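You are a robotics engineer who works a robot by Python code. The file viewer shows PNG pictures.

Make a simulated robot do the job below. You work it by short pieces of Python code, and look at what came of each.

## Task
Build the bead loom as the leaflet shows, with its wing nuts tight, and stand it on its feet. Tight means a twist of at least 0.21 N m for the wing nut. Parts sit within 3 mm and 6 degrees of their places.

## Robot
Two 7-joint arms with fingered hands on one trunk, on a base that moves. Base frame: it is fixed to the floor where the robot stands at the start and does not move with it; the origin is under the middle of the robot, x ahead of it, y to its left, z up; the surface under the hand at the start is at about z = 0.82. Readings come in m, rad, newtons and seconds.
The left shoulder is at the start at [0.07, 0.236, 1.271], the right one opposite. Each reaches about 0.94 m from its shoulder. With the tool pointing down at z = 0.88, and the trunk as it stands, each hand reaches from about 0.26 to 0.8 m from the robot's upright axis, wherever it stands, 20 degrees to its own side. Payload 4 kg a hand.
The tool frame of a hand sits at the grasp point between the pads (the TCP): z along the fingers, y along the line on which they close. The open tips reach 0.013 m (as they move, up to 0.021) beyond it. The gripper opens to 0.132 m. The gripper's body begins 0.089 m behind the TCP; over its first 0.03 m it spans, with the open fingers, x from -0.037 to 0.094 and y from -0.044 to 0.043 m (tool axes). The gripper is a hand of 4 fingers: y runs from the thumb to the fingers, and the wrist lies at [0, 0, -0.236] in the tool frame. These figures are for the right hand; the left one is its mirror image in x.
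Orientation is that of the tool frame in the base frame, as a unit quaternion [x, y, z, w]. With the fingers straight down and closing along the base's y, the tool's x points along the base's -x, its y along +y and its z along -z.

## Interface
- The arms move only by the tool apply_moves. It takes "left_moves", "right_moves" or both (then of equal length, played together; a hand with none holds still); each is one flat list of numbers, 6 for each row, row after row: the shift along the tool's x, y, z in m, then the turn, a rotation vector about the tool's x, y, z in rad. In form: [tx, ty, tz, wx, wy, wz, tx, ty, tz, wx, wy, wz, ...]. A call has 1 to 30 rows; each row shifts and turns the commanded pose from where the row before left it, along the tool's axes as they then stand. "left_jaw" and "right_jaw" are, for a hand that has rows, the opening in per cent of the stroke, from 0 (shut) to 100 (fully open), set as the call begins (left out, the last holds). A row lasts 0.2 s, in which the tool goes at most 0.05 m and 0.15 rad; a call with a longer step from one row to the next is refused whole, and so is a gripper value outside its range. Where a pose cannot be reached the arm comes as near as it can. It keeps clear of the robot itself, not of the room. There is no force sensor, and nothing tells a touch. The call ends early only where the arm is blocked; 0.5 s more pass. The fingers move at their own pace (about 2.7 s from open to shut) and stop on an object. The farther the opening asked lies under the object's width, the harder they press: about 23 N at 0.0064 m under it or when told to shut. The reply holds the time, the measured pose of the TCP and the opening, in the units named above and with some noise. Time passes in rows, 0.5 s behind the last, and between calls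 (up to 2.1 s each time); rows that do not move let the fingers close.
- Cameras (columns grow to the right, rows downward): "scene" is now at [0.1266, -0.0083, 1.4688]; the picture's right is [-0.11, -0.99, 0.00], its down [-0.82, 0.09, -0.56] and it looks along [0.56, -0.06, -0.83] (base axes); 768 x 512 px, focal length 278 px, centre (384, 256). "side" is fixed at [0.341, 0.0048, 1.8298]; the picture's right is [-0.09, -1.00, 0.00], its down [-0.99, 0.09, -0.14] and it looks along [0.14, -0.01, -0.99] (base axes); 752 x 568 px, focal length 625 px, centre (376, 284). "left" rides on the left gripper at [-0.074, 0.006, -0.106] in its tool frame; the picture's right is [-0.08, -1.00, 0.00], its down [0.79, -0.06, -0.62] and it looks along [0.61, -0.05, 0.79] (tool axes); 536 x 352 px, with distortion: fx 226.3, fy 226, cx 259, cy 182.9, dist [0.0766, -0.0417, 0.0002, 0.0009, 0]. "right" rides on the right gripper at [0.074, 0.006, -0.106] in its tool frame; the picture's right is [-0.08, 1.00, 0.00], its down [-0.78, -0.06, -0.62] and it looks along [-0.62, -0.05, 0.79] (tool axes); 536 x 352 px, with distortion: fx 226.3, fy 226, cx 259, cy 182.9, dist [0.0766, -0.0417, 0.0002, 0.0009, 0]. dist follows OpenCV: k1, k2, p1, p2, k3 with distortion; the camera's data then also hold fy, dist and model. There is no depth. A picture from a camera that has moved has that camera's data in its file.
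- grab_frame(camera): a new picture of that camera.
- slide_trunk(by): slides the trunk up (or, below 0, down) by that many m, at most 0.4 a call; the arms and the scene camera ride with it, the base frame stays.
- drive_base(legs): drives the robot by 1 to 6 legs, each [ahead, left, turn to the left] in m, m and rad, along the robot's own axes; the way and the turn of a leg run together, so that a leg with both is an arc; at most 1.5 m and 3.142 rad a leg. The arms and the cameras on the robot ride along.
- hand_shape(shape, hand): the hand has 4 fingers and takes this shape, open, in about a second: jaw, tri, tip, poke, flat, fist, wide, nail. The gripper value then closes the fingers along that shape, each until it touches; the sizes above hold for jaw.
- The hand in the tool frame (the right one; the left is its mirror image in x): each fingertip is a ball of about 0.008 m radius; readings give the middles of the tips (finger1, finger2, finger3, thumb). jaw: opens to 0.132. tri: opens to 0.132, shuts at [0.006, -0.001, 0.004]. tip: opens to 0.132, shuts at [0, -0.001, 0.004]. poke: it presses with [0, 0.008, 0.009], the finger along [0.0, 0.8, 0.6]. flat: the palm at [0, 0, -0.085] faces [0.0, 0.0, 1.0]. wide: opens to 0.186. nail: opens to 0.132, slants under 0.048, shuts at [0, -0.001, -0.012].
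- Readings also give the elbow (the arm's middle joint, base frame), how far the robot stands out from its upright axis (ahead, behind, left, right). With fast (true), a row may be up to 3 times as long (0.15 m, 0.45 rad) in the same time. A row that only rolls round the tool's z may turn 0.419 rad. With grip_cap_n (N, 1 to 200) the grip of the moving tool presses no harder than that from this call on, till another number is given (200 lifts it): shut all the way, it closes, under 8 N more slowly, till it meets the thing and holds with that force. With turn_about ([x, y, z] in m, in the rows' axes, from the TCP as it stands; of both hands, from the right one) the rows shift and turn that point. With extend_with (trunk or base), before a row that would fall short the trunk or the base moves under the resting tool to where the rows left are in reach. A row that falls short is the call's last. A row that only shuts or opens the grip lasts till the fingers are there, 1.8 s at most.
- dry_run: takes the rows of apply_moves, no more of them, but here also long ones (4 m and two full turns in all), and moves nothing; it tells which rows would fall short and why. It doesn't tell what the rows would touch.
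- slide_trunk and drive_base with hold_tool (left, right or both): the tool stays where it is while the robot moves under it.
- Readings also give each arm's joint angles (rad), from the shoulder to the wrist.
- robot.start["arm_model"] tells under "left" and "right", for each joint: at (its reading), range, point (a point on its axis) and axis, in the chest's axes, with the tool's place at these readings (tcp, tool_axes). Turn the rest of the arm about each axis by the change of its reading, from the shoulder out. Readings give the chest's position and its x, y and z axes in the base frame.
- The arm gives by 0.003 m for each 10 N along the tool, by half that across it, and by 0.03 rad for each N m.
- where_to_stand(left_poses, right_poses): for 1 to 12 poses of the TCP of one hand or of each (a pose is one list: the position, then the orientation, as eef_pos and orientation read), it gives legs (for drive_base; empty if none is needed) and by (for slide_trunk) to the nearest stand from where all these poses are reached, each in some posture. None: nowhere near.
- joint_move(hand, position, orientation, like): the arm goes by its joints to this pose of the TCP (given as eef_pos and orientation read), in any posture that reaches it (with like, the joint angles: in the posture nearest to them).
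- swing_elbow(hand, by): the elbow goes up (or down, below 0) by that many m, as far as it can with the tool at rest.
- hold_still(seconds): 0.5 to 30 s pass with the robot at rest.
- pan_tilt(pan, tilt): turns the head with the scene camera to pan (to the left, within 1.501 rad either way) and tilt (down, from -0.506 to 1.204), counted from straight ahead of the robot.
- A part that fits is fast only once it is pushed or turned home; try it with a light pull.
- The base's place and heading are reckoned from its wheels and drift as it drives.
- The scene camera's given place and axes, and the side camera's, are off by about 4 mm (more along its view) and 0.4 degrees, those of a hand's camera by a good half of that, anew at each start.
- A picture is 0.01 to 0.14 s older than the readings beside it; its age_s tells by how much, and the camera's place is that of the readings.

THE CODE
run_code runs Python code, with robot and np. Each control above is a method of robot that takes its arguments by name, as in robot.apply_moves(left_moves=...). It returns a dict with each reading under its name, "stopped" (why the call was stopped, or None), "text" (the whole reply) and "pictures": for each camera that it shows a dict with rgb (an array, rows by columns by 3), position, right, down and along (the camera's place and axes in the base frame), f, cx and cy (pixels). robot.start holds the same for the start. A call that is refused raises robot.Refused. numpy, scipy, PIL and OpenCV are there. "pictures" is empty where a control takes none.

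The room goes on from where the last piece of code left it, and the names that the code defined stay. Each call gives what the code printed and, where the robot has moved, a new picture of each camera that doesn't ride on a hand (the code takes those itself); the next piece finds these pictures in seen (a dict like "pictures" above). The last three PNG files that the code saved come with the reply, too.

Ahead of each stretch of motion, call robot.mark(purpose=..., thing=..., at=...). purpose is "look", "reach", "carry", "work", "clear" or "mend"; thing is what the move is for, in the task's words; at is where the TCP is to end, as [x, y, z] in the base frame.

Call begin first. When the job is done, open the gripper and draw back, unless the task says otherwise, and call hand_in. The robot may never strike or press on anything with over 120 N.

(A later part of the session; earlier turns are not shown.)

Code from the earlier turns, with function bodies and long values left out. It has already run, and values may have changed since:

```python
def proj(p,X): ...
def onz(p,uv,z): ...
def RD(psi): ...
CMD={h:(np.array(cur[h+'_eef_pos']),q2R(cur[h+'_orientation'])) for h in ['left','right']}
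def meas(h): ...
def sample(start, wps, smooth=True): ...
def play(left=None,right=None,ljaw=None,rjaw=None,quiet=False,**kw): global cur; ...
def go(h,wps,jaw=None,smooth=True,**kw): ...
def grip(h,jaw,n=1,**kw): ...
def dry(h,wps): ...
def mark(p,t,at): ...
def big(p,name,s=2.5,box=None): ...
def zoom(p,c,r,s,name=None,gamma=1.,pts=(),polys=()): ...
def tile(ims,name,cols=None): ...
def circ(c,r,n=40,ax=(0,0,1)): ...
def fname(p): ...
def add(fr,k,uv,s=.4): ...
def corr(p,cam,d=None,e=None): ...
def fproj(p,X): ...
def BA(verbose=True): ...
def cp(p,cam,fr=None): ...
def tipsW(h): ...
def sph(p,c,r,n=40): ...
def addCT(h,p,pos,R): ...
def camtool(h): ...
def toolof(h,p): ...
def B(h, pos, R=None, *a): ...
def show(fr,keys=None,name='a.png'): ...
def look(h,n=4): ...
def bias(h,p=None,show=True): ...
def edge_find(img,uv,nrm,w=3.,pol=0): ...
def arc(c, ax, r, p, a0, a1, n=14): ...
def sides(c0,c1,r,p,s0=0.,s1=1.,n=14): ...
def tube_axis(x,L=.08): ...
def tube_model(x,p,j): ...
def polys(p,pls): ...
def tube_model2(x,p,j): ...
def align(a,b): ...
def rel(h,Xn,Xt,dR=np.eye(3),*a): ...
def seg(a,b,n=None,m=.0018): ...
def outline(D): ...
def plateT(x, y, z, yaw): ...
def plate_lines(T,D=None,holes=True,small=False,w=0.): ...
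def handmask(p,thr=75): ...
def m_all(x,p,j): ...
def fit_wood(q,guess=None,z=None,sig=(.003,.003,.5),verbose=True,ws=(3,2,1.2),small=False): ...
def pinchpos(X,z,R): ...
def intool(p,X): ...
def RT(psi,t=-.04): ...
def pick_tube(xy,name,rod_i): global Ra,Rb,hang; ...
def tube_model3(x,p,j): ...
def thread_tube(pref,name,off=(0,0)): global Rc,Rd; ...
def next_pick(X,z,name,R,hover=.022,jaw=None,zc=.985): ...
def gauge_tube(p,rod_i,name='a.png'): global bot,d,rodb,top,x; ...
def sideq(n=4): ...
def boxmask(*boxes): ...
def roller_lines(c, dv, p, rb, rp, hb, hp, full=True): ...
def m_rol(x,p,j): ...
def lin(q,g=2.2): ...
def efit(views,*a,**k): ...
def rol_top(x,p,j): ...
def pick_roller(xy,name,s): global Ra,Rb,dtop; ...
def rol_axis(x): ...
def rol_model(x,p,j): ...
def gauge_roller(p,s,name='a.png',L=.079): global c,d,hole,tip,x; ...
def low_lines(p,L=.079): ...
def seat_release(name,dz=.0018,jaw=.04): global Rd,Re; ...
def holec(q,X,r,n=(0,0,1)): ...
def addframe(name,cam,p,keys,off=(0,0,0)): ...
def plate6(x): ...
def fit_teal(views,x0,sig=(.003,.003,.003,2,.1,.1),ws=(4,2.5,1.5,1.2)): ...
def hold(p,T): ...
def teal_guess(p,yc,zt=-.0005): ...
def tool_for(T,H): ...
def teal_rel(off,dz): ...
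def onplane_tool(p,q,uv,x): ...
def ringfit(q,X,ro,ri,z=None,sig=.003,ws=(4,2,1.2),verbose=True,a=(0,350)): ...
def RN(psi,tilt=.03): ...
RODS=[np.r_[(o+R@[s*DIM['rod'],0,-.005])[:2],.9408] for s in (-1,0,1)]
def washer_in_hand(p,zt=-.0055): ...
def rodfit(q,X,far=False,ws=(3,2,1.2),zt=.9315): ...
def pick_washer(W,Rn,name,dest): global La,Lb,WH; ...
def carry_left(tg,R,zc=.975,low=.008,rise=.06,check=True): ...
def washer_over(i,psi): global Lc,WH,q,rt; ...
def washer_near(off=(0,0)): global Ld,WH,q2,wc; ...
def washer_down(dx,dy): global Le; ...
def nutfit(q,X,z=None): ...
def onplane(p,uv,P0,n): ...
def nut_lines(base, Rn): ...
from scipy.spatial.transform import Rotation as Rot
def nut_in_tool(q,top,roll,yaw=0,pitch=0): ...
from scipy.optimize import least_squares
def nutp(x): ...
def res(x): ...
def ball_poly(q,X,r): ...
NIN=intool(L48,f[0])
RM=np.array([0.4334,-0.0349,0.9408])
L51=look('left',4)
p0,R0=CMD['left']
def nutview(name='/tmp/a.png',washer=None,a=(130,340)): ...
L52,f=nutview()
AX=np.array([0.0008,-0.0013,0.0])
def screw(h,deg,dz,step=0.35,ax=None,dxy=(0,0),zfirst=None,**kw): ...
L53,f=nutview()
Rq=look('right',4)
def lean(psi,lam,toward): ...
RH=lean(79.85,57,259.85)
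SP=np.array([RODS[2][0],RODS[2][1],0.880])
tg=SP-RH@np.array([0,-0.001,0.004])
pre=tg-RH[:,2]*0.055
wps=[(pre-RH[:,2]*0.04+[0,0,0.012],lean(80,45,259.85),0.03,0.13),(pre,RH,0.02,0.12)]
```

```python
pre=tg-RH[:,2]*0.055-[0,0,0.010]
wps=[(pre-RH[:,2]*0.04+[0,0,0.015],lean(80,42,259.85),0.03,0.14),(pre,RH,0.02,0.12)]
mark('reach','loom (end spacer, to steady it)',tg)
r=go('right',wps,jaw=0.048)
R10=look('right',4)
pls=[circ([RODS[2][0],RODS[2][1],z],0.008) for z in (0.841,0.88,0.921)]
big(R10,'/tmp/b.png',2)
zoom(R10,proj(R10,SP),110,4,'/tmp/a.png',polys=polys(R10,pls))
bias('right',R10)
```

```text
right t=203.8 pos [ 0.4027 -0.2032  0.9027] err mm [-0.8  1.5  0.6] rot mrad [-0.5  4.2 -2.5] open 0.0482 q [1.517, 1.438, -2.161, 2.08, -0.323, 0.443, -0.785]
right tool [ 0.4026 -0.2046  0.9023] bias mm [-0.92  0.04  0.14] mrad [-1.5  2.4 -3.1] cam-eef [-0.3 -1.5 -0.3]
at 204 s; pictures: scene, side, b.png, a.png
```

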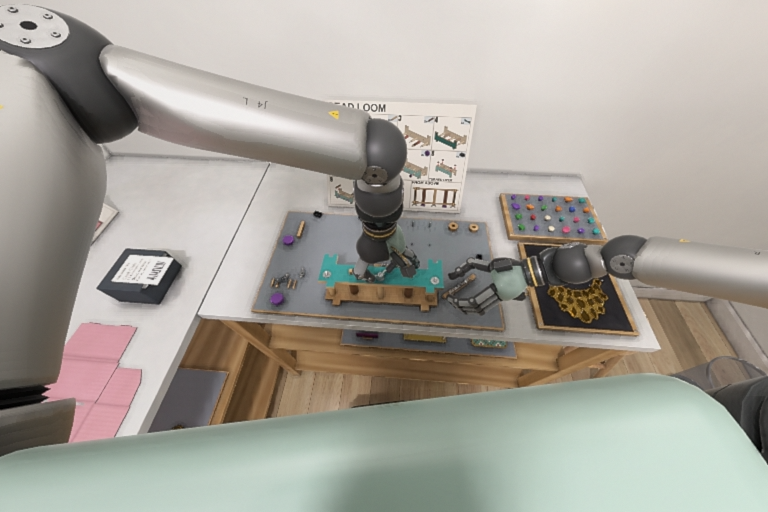

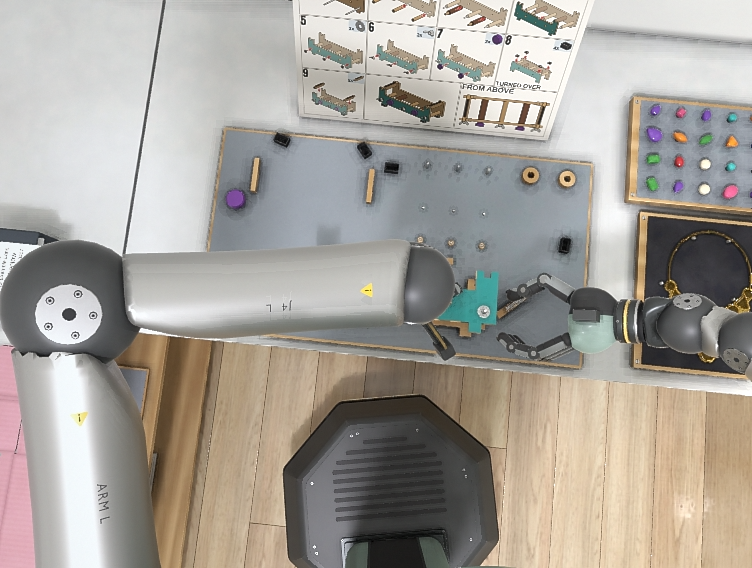

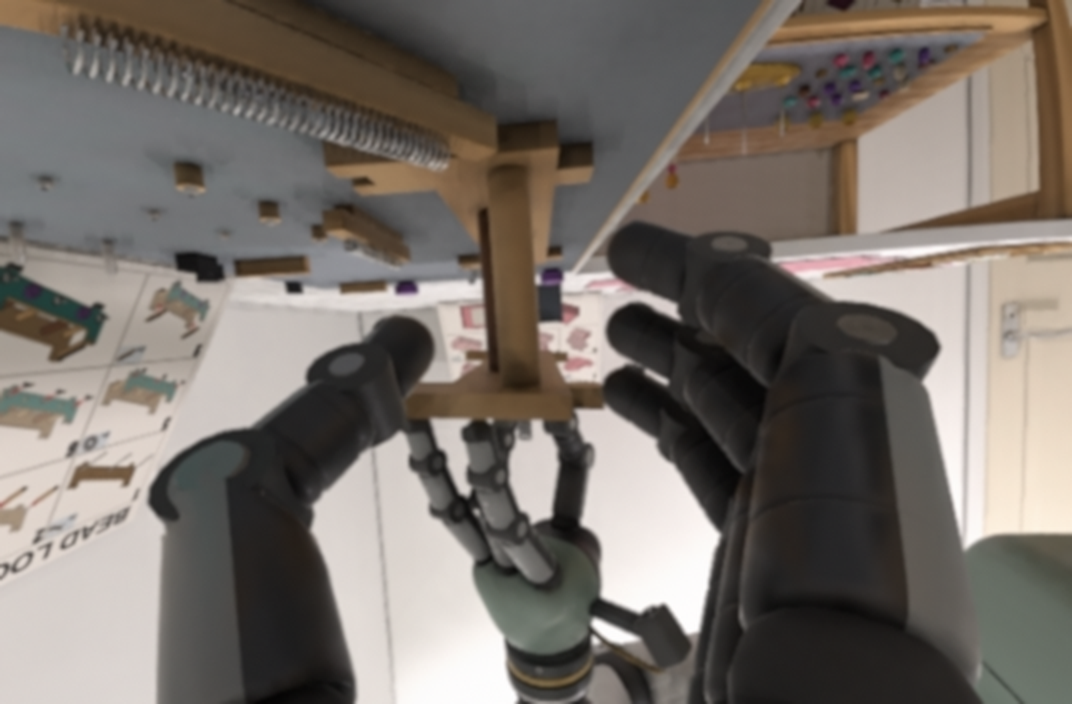

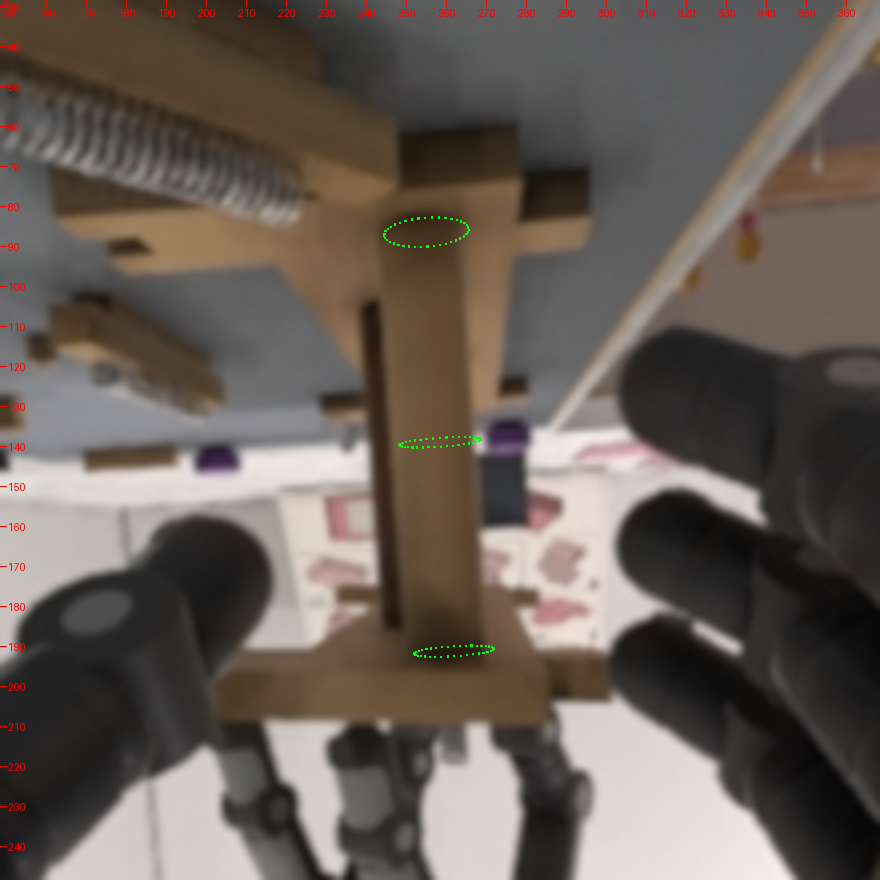

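```python
SP=np.array([RODS[2][0]+0.0014,RODS[2][1],0.880])
tg=SP-RH@np.array([0,-0.001,0.004])
r=go('right',[B('right',tg,RH,0.014)],jaw=0.036)
r=grip('right',0.008,grip_cap_n=18)
R11=look('right',4); print(R11['tips'])
L54,f=nutview()
tile([zoom(L54,(263,160),32,11,gamma=1.0),zoom(R11,(260,160),88,4)],'/tmp/a.png',2)
```

```text
right t=205.2 pos [ 0.4123 -0.1595  0.8821] err mm [-1.7 -0.2  0.1] rot mrad [-0.1 -2.9 -3.8] open 0.0362 q [1.428, 1.297, -2.15, 2.072, -0.202, 0.332, -0.737]
right t=206.9 pos [ 0.4126 -0.158   0.8827] err mm [-1.4  1.3  0.7] rot mrad [-3.   0.5 -3.7] open 0.0128 q [1.429, 1.295, -2.15, 2.07, -0.206, 0.332, -0.733]
[[ 0.0229  0.0114  0.0041]
 [-0.0003  0.0149  0.0049]
 [-0.0227  0.0081  0.0027]
 [ 0.0003 -0.013   0.002 ]]
efit [ 0.4343 -0.0331  0.0054  0.0034] sd [0.1  0.1  0.09 0.1 ] rms px 0.38
nut [ 0.4343 -0.0331  0.9444] tool [ 0.0024 -0.0031  0.007 ] px [263.5  167.67] tcp [ 0.4334 -0.037   0.9514] tips [-0.0007  0.0211  0.0053  0.     -0.0244  0.0031]
at 207 s; pictures: scene, side, a.png
```

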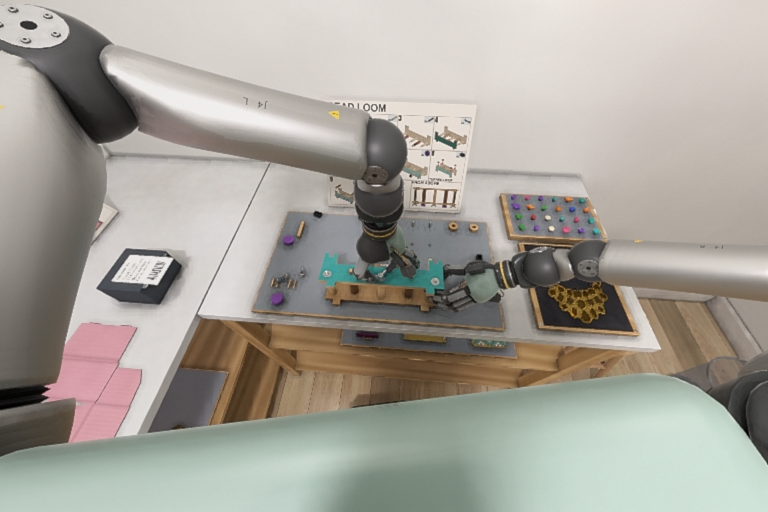

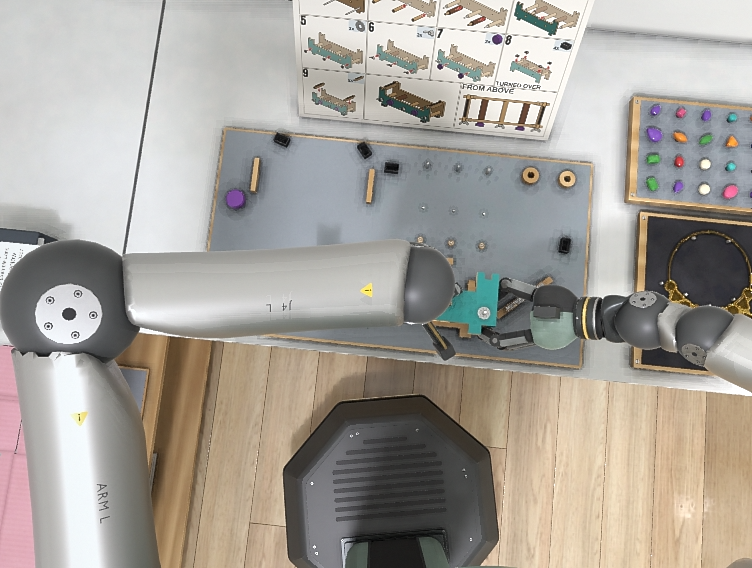

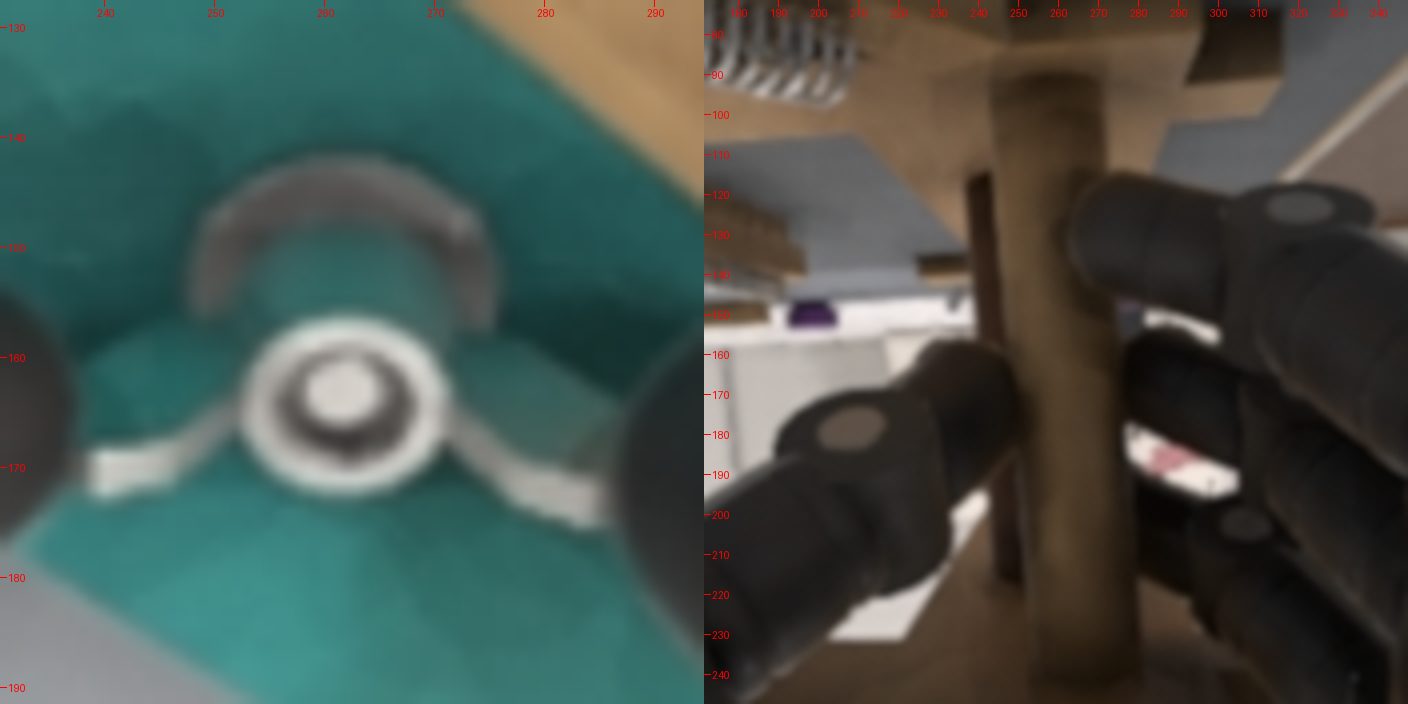

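```python
from scipy import ndimage as ndi
def nutstate(q,show=True):
    """ring centre (outer edge) and the wing direction in the tool frame"""
    g=q['rgb'].astype(float).min(axis=2)
    pt,Rt=q['tool']
    c=np.array([261.8,165.0])
    for it in range(4):
        P=[]
        for a in np.radians(np.r_[35:150:8,210:330:8]):
            rr=np.linspace(5.5,12,66); xs=c[0]+rr*np.cos(a)*1.0; ys=c[1]+rr*np.sin(a)*0.85
            v=ndi.map_coordinates(g,[ys,xs],order=3); dv=np.gradient(v); k=np.argmin(dv[12:])+12
            P.append((xs[k],ys[k]))
        P=np.array(P)
        f=least_squares(lambda x:np.hypot(P[:,0]-x[0],(P[:,1]-x[1])/0.85)-x[2],[c[0],c[1],9.4],loss='soft_l1',f_scale=0.3); c=f.x[:2]
    Xc=onplane(q,c,pt+Rt[:,2]*NIN[2],Rt[:,2]); T=intool(q,Xc)
    # wing angle: best bright line along the wing tops
    best=[]
    angs=np.arange(-60,60,0.5)
    for a in angs:
        d=np.array([-np.sin(np.radians(a)),np.cos(np.radians(a)),0]); s=0
        for sg in (1,-1):
            uv=np.array([proj(q,pt+Rt@(T+sg*d*r+np.array([0,0,-(z-0.010)]))) for r,z in ((0.0095,0.0164),(0.0105,0.017),(0.0115,0.0176),(0.0125,0.0182))])
            s+=ndi.map_coordinates(g,[uv[:,1],uv[:,0]],order=1).mean()
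        best.append(s)
    best=ndi.gaussian_filter1d(np.array(best),5); a=angs[np.argmax(best)]
    wd=Rt@np.array([-np.sin(np.radians(a)),np.cos(np.radians(a)),0]); wyaw=np.degrees(np.arctan2(wd[1],wd[0]))
    Rc=q['cmd'][1]; ye=Rot.from_matrix(Rt@Rc.T).as_rotvec()*1e3
    if show: print('ring px',c.round(2),'r',round(f.x[2],2),'tool mm',(T*1e3).round(2),'wing vs hand deg',a,'wing yaw',round(wyaw,1),'hand rot err mrad',ye.round(1),'pos err',((pt-q['cmd'][0])*1e3).round(1),'tips',(q['tips'][[1,3]].ravel()*1e3).round(1))
    return T,a,wyaw
for q in (L51,L52,L53,L54): nutstate(q)
mark('work','wing nut',CMD['left'][0])
r=play(left=screw('left',-90,-0.0002,0.14),ljaw=0.022,grip_cap_n=18)
L55=look('left',6); nutstate(L55)
tile([zoom(L55,(263,160),32,11,gamma=1.0),zoom(L55,(260,160),117,3)],'/tmp/a.png',2)
```

```text
ring px [261.77 165.19] r 9.33 tool mm [ 0.67 -1.84  6.98] wing vs hand deg 1.0 wing yaw -36.3 hand rot err mrad [ 4.6  0.7 -6.3] pos err [ 1.3  0.5 -0.6] tips [  0.   21.7   5.    0.  -24.4   3.1]
ring px [261.8  165.22] r 9.36 tool mm [ 0.72 -1.89  6.98] wing vs hand deg 1.0 wing yaw -36.3 hand rot err mrad [ 3.   0.9 -5.9] pos err [ 0.3  0.2 -0.4] tips [  0.   21.7   5.    0.  -24.4   3.1]
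ring px [262.19 165.43] r 9.36 tool mm [ 0.83 -2.2   6.98] wing vs hand deg -0.5 wing yaw -64.6 hand rot err mrad [ 6.7  1.1 -1.8] pos err [ 0.5  0.  -1.6] tips [ -0.7  21.1   5.3   0.  -24.4   3.1]
ring px [261.88 164.35] r 9.36 tool mm [ 0.08 -1.93  6.98] wing vs hand deg 0.5 wing yaw -65.4 hand rot err mrad [5.  1.5 1.2] pos err [ 0.9 -0.3 -1.2] tips [ -0.7  21.1   5.3   0.  -24.4   3.1]
left t=209.8 pos [ 0.4302 -0.036   0.9523] err mm [-1.  -1.  -0.1] rot mrad [ 3.3  3.7 -3.5] open 0.0223 q [2.028, 0.014, -2.093, 1.868, -0.955, 0.3, 0.688]
ring px [259.25 166.13] r 8.64 tool mm [ 1.46 -0.48  6.98] wing vs hand deg -50.5 wing yaw -104.7 hand rot err mrad [ 1.1  3.3 -4. ] pos err [-0.2 -0.4 -0.4] tips [  0.   17.9   4.9  -0.1 -21.5   3.6]
at 210 s; pictures: scene, side, a.png
```

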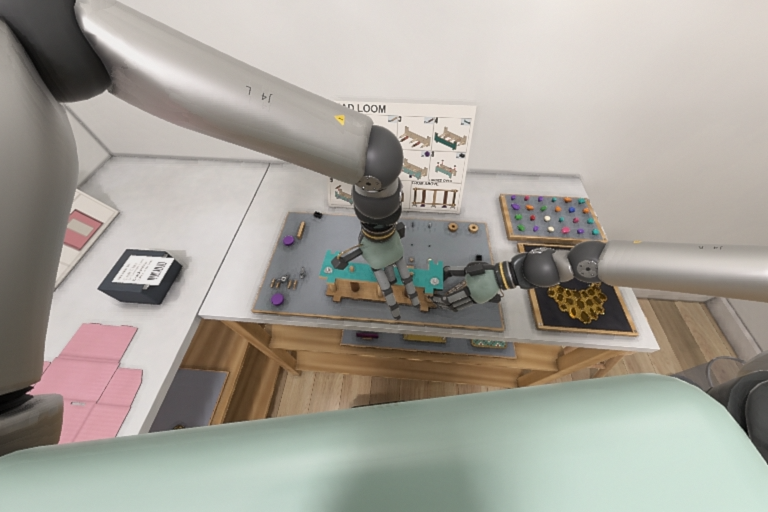

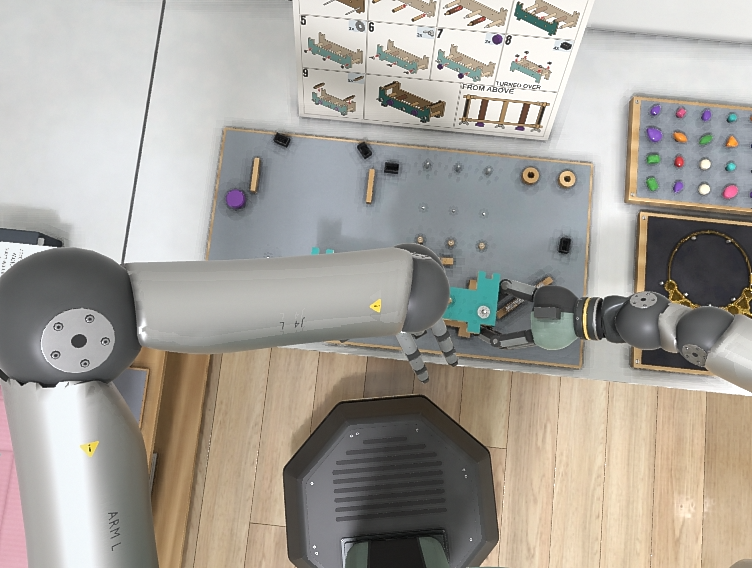

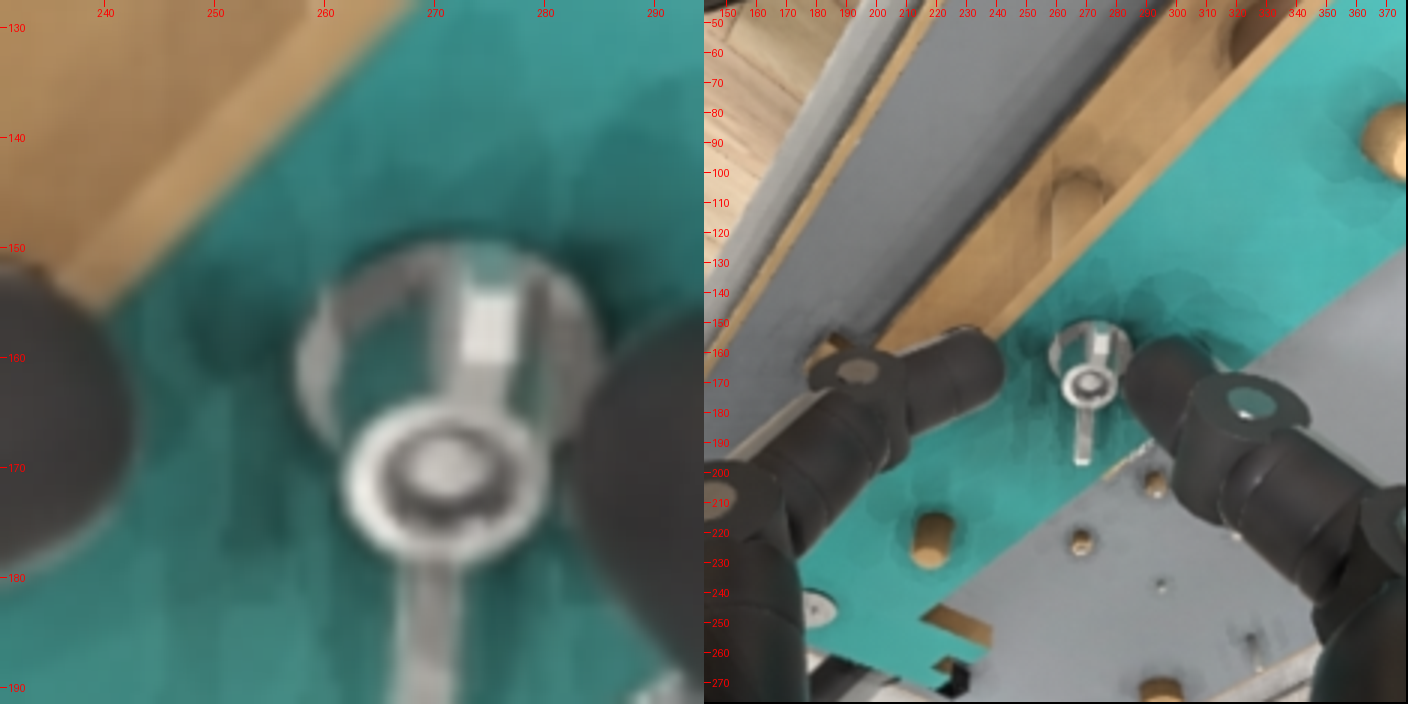

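```python
def nutstate(q,c0=(261.8,165.0),ztop=0.9435,show=True,a0=None):
    g=q['rgb'].astype(float).min(axis=2)
    pt,Rt=q['tool']
    c=np.array(c0,float)
    for it in range(4):
        P=[]
        for a in np.radians(np.arange(0,360,8)):
            rr=np.linspace(6.5,11.5,66); xs=c[0]+rr*np.cos(a)*1.0; ys=c[1]+rr*np.sin(a)*0.85
            v=ndi.map_coordinates(g,[ys,xs],order=3); dv=np.gradient(v); k=np.argmin(dv[8:])+8
            P.append((xs[k],ys[k]))
        P=np.array(P)
        f=least_squares(lambda x:np.r_[np.hypot(P[:,0]-x[0],(P[:,1]-x[1])/0.85)-x[2],(x[2]-9.3)*2],[c[0],c[1],9.4],loss='cauchy',f_scale=0.25); c=f.x[:2]
    Xc=onz(q,c,ztop); T=intool(q,Xc)
    Rc=q['cmd'][1]; ye=Rot.from_matrix(Rt@Rc.T).as_rotvec()*1e3
    if show: print('ring px',c.round(2),'r',round(f.x[2],2),'world',Xc,'tool mm',(T*1e3).round(2),'| hand rot err mrad',ye.round(1),'pos err',((pt-q['cmd'][0])*1e3).round(1),'tips',(q['tips'][[1,3]].ravel()*1e3).round(1))
    return Xc,T,c
Xc,T,c=nutstate(L55,(271,171))
w=ringfit(L55,onz(L55,(271.6,161.3),0.9327),0.009,0.0064,z=0.9327); 
def wingyaw(q,Xc,uv,z=0.0178-0.010):
    a=onz(q,uv,Xc[2]+z); d=a-Xc; return np.degrees(np.arctan2(d[1],d[0])),np.hypot(d[0],d[1])
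print(wingyaw(L55,Xc,(275,157.3)),wingyaw(L55,Xc,(268.3,195.5)))
wd=Rot.from_euler('z',115,degrees=True).as_matrix()
pls=nut_lines(Xc-[0,0,0.01],wd)+[circ([Xc[0],Xc[1],0.9327],0.009)]
dens=[np.concatenate([np.linspace(p[i],p[i+1],4) for i in range(len(p)-1)]) for p in pls]
zoom(L55,(270,172),32,14,'/tmp/a.png',polys=polys(L55,dens))
```

```text
ring px [271.07 171.25] r 9.07 world [ 0.4407 -0.0371  0.9435] tool mm [ 5.66 -8.12  8.44] | hand rot err mrad [ 1.1  3.3 -4. ] pos err [-0.2 -0.4 -0.4] tips [  0.   17.9   4.9  -0.1 -21.5   3.6]
efit [ 0.4411 -0.0367  0.0088  0.0088] sd [0.07 0.07 0.07 0.08] rms px 0.40
(np.float64(113.90977391495385), np.float64(0.014843068752377855)) (np.float64(-67.80954166441944), np.float64(0.013131773459742134))
at 210 s; pictures: a.png
```

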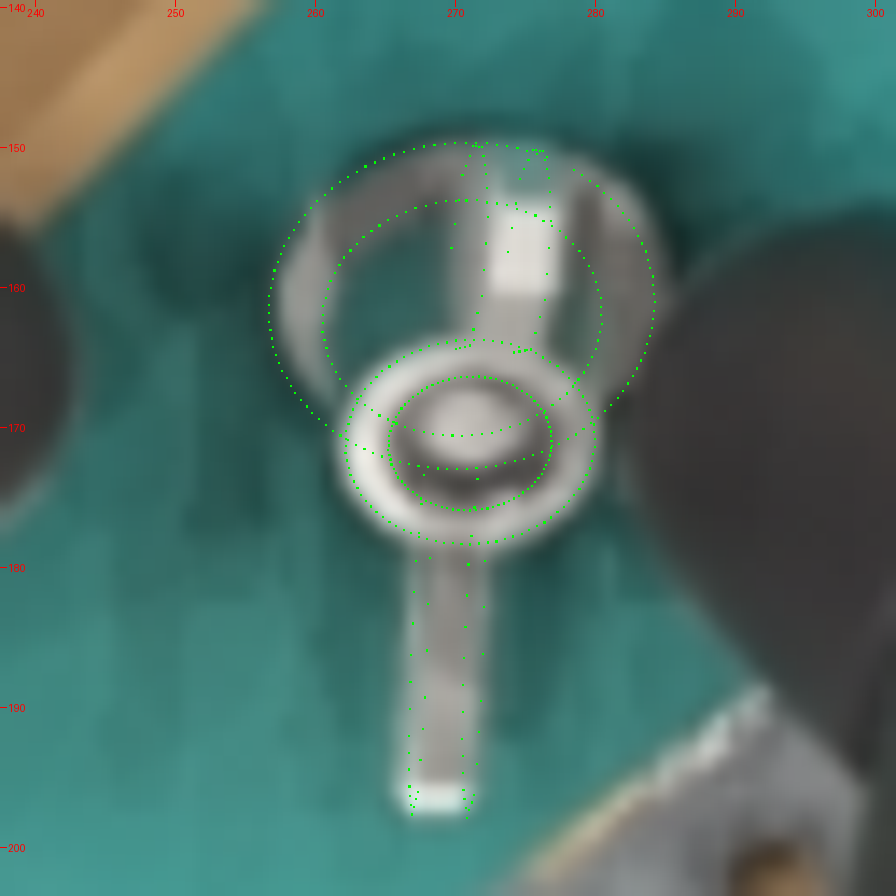

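```python
AX=np.array([0.0,0.0,0.0])
pt,Rt=L55['tool']
d=Rt@np.array([T[0],T[1]+0.0018,0])
mark('work','wing nut',CMD['left'][0]+d)
r=play(left=screw('left',-20,-0.0005,0.12,dxy=d[:2]))
L56=look('left',4); Xc,T,c=nutstate(L56,(262,164))
pt,Rt=L56['tool']; d=Rt@np.array([T[0],T[1]+0.0018,0]); print(d)
zoom(L56,(263,160),40,11,'/tmp/a.png')
```

```text
left t=210.8 pos [ 0.4409 -0.038   0.9522] err mm [ 1.6 -0.5  0.3] rot mrad [-0.7  4.4  0.3] open 0.0223 q [2.053, -0.009, -2.133, 1.84, -0.906, 0.328, 0.337]
ring px [260.83 162.95] r 9.54 world [ 0.4414 -0.0373  0.9435] tool mm [-0.06 -1.3   8.26] | hand rot err mrad [-0.4  4.4 -0.9] pos err [ 0.8  0.  -0.1] tips [  0.   17.9   4.9  -0.1 -21.5   3.6]
[-0.0005  0.      0.    ]
at 211 s; pictures: scene, side, a.png
```

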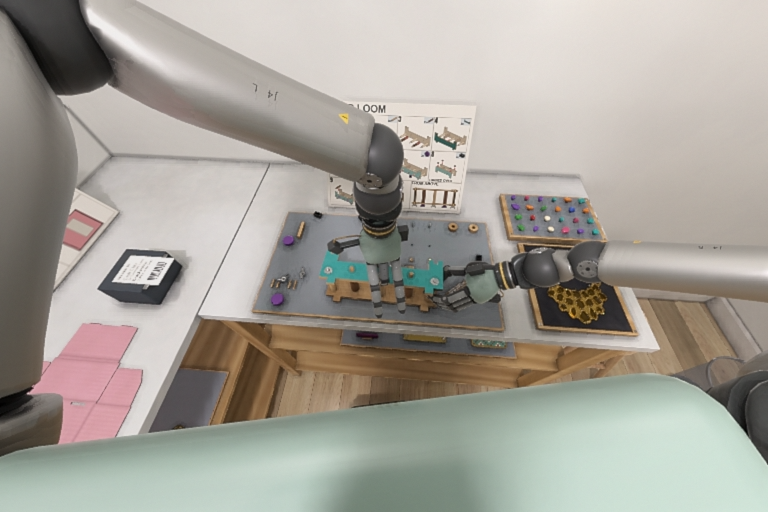

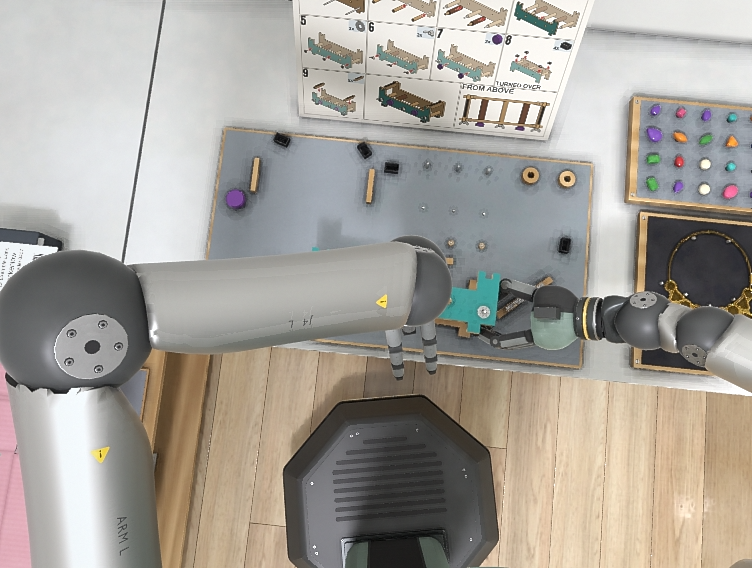

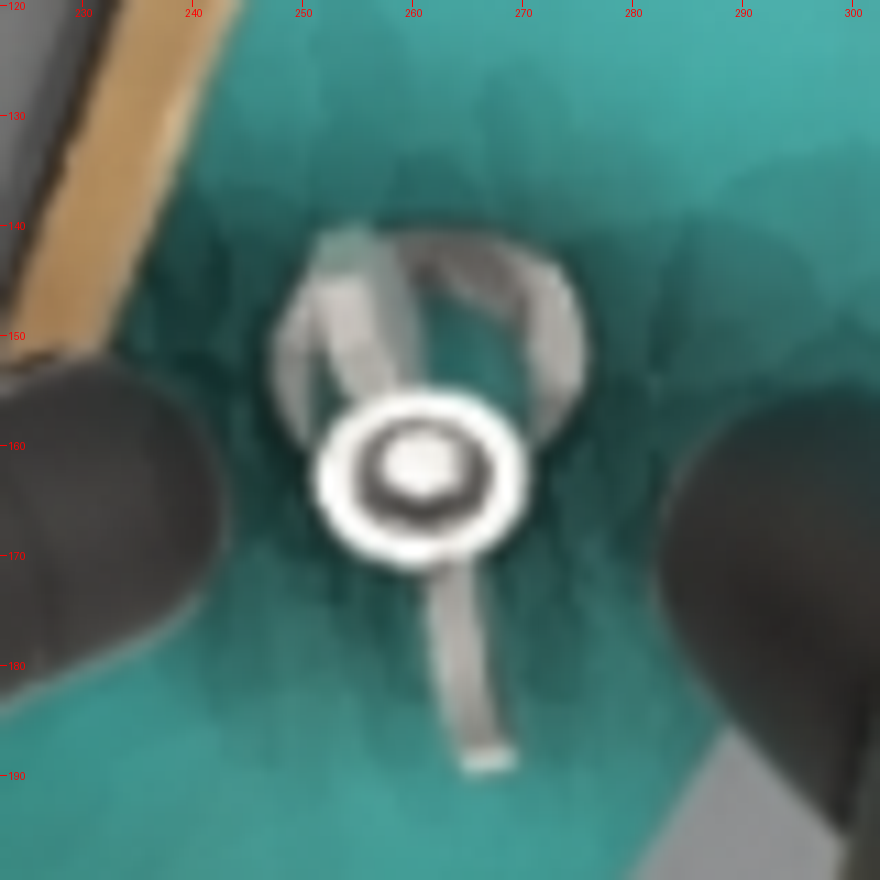

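```python
def wingfit(q,Xc,a0,rng=25):
    """wing yaw (deg, world) by the brightness contrast along the wing tops"""
    g=q['rgb'].astype(float); g=g.min(axis=2)
    angs=np.arange(a0-rng,a0+rng,0.5); S=[]
    for a in angs:
        d=np.array([np.cos(np.radians(a)),np.sin(np.radians(a)),0]); s=0
        for sg in (1,-1):
            uv=np.array([proj(q,Xc+sg*d*r+np.array([0,0,z-0.010])) for r,z in ((0.0095,0.0164),(0.0105,0.017),(0.0115,0.0176),(0.0125,0.0182),(0.0135,0.0182))])
            s+=ndi.map_coordinates(g,[uv[:,1],uv[:,0]],order=1).mean()
        S.append(s)
    S=ndi.gaussian_filter1d(np.array(S),6); return angs[np.argmax(S)]
def nutshow(q,Xc,a,name='/tmp/a.png',r=40,s=11):
    pls=nut_lines(Xc-[0,0,0.01],Rot.from_euler('z',a,degrees=True).as_matrix())
    dens=[np.concatenate([np.linspace(p[i],p[i+1],3) for i in range(len(p)-1)]) for p in pls]
    return zoom(q,(262,162),r,s,name,polys=polys(q,dens))
def psi_of(R): return np.degrees(np.arctan2(R[1,1],R[0,1]))-90
print(wingfit(L56,Xc,113))
r=play(left=screw('left',-50,0,0.14,dxy=(-0.001,0)),ljaw=0.012,grip_cap_n=200)
L57=look('left',6); Xc,T,c=nutstate(L57,(262,164))
a=wingfit(L57,Xc,100,30); print('wing',a,'psi',psi_of(L57['tool'][1]))
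nutshow(L57,Xc,a)
```

```text
113.5
left t=212.6 pos [ 0.4398 -0.0379  0.9518] err mm [ 1.5 -0.4 -0.1] rot mrad [-0.9  4.  -6. ] open 0.0107 q [2.155, -0.073, -2.25, 1.862, -0.731, 0.379, -0.468]
ring px [261.28 164.16] r 8.09 world [ 0.4396 -0.039   0.9435] tool mm [ 0.72 -1.6   8.17] | hand rot err mrad [-0.7  4.4 -4.9] pos err [ 0.7  0.2 -0.2] tips [ -0.1  10.3   4.4   0.4 -12.9   2.9]
wing 81.5 psi 44.73221475165707
at 213 s; pictures: scene, side, a.png
```

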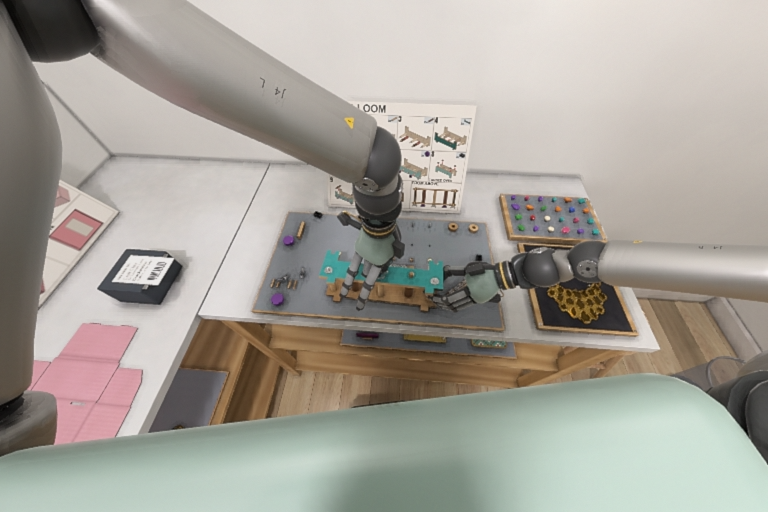

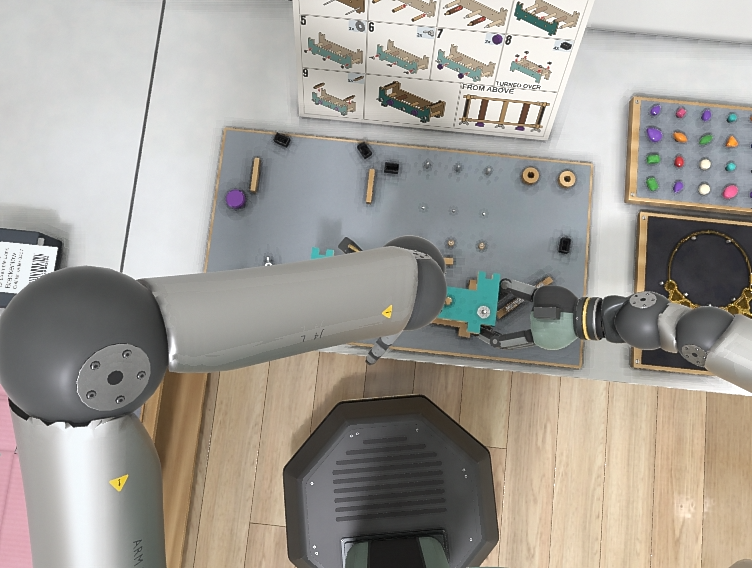

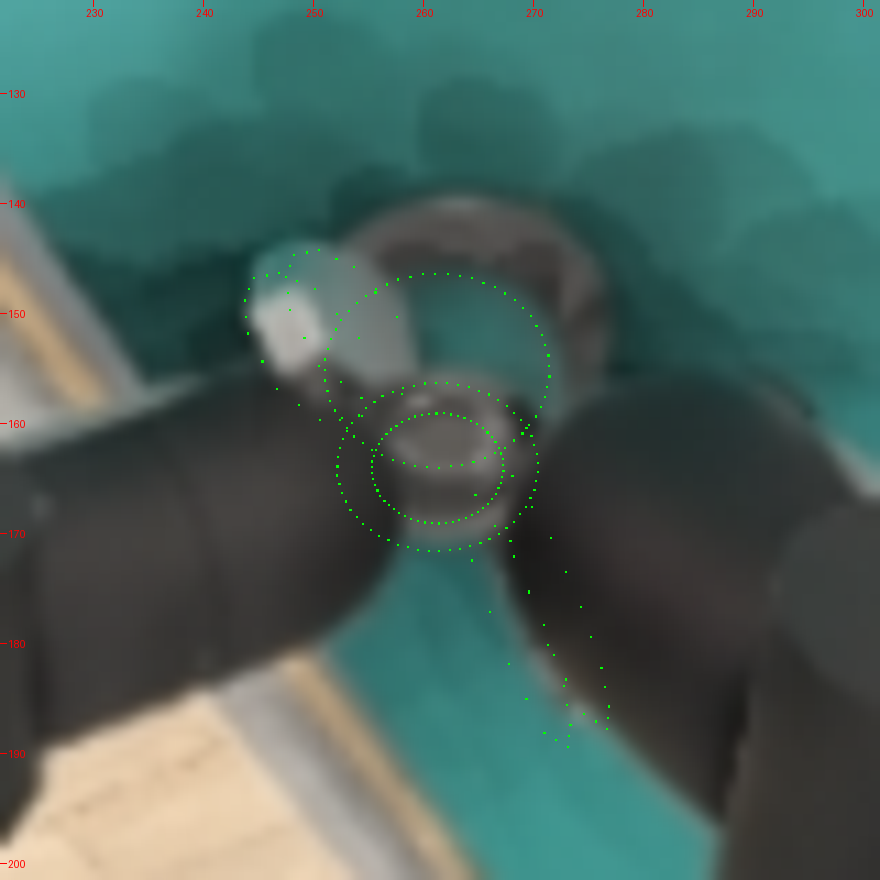

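```python
LOG=[]
def wingtip_px(q,box=(232,140,262,175)):
    g=q['rgb'].astype(float).min(axis=2)[box[1]:box[3],box[0]:box[2]]
    g=ndi.gaussian_filter(g,1.2); i=np.unravel_index(np.argmax(g),g.shape); return (i[1]+box[0],i[0]+box[1])
def turnlog(deg,dz=0,n=6,step=0.14,h='left',**kw):
    r=play(**{h:screw(h,deg,dz,step)},**kw)
    q=look(h,n); pt,Rt=q['tool']; Rc=q['cmd'][1]; ye=Rot.from_matrix(Rt@Rc.T).as_rotvec()*1e3
    print('  psi cmd',round(psi_of(Rc),1),'rot err',ye.round(1),'pos err',((pt-q['cmd'][0])*1e3).round(1),'tips',(q['tips'][[1,3]].ravel()*1e3).round(1))
    LOG.append(q); return q
q=turnlog(-35)
tile([zoom(L57,(262,162),40,9),zoom(q,(262,162),40,9)],'/tmp/a.png',2)
```

```text
left t=214.0 pos [ 0.4388 -0.0367  0.9506] err mm [ 0.5  0.8 -1.3] rot mrad [ 2.5  2.6 -2.5] open 0.0103 q [2.168, -0.087, -2.262, 1.864, -0.714, 0.382, -1.065]
  psi cmd 10.0 rot err [ 2.7  2.5 -1.4] pos err [ 0.5  0.4 -0.7] tips [ -0.6  13.2   5.3   0.2 -15.5   4.2]
at 214 s; pictures: scene, side, a.png
```

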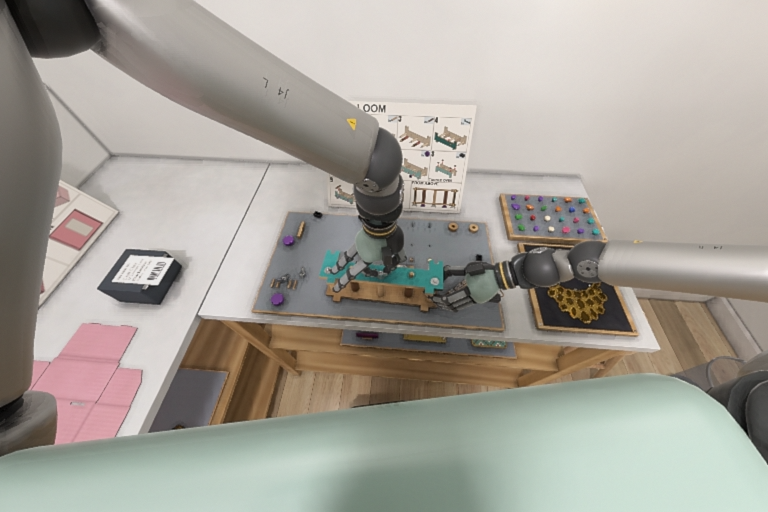

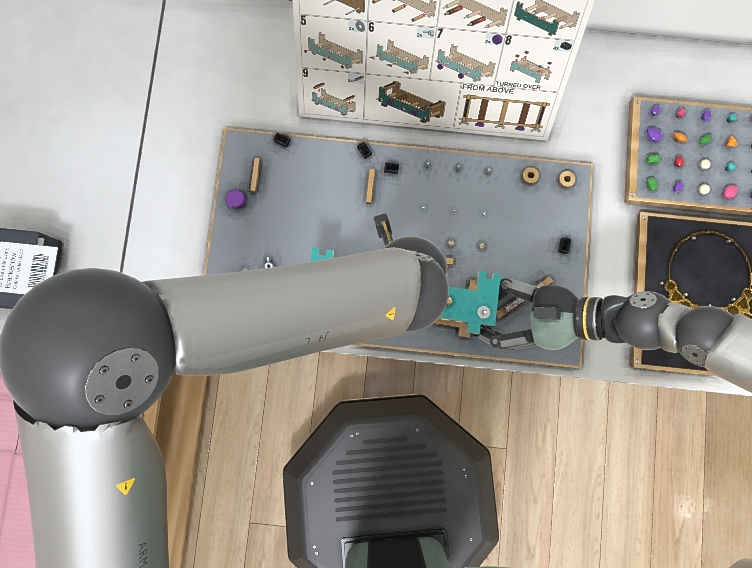

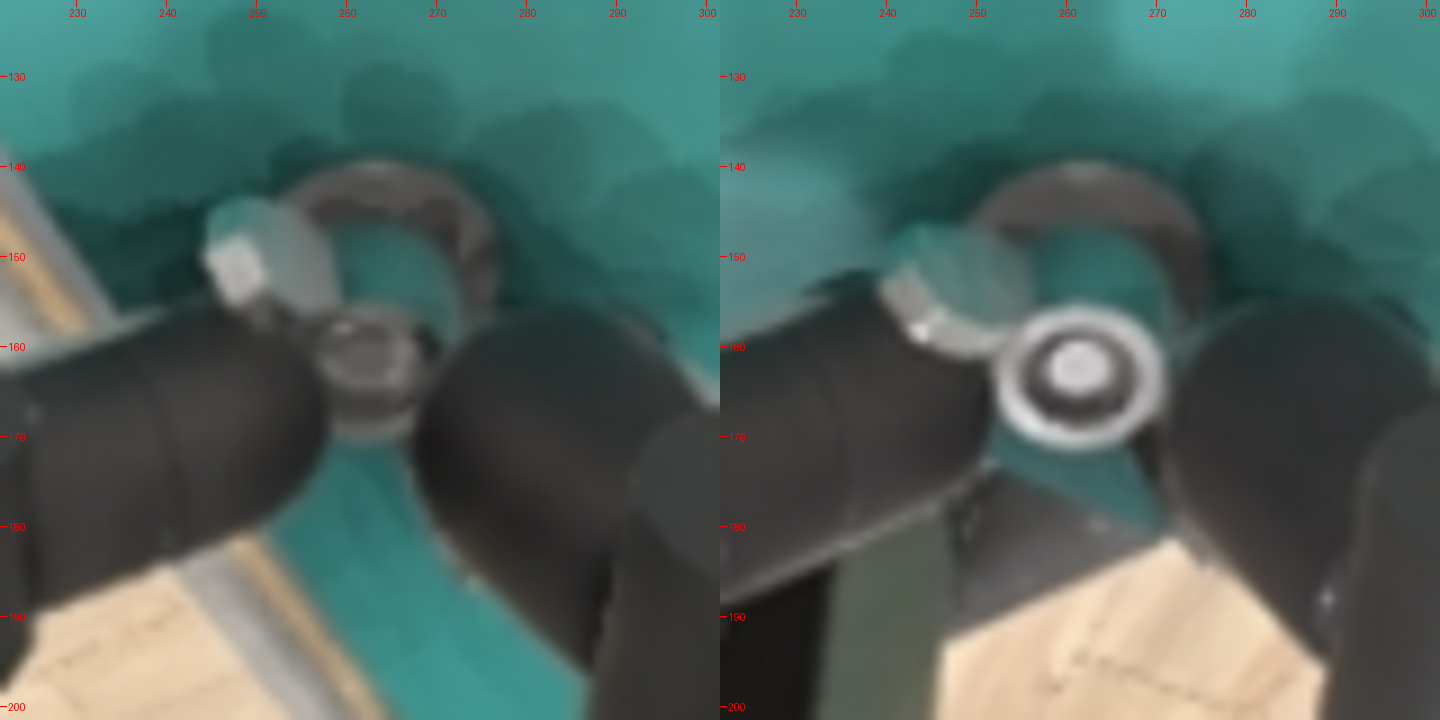

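```python
def wing1(q,Xc,a0,rng=25):
    """yaw of the wing nearest the camera"""
    g=q['rgb'].astype(float).min(axis=2)
    angs=np.arange(a0-rng,a0+rng,0.5); S=[]
    for a in angs:
        d=np.array([np.cos(np.radians(a)),np.sin(np.radians(a)),0])
        uv=np.array([proj(q,Xc+d*r+np.array([0,0,z-0.010])) for r,z in ((0.0095,0.0164),(0.0105,0.017),(0.0115,0.0176),(0.0125,0.0182),(0.0135,0.0182))])
        S.append(ndi.map_coordinates(g,[uv[:,1],uv[:,0]],order=1).mean())
    S=ndi.gaussian_filter1d(np.array(S),6); return angs[np.argmax(S)]
def state(q,ztop=0.9433):
    Xc,T,c=nutstate(q,(261.5,163.5),ztop,show=False); ps=psi_of(q['tool'][1])
    a=wing1(q,Xc,ps+55,30); print('  nut',Xc,'tool',(T*1e3).round(1),'psi',round(ps,1),'wing',round(a,1),'lag',round(a-ps,1),'tip gap',round((q['tips'][1][1]-q['tips'][3][1])*1e3-16.8,1))
    return Xc,a
Xc,a=state(q)
q=turnlog(-35); Xc,a=state(q)
nutshow(q,Xc,a)
```

```text
nut [ 0.4391 -0.0387  0.9433] tool [ 0.  -1.7  7.9] psi 9.9 wing 58.4 lag 48.5 tip gap 11.9
left t=215.6 pos [ 0.4384 -0.0369  0.9504] err mm [ 0.1  0.6 -1.5] rot mrad [3.  0.1 0.5] open 0.0106 q [2.159, -0.08, -2.251, 1.866, -0.731, 0.372, -1.677]
  psi cmd -25.0 rot err [ 3.  -1.   1.7] pos err [ 0.5  0.3 -0.7] tips [ -0.6  13.2   5.3   0.2 -15.5   4.2]
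  nut [ 0.4382 -0.0383  0.9433] tool [ 0.  -1.3  7.8] psi -24.9 wing 22.1 lag 47.0 tip gap 11.9
at 216 s; pictures: scene, side, a.png
```

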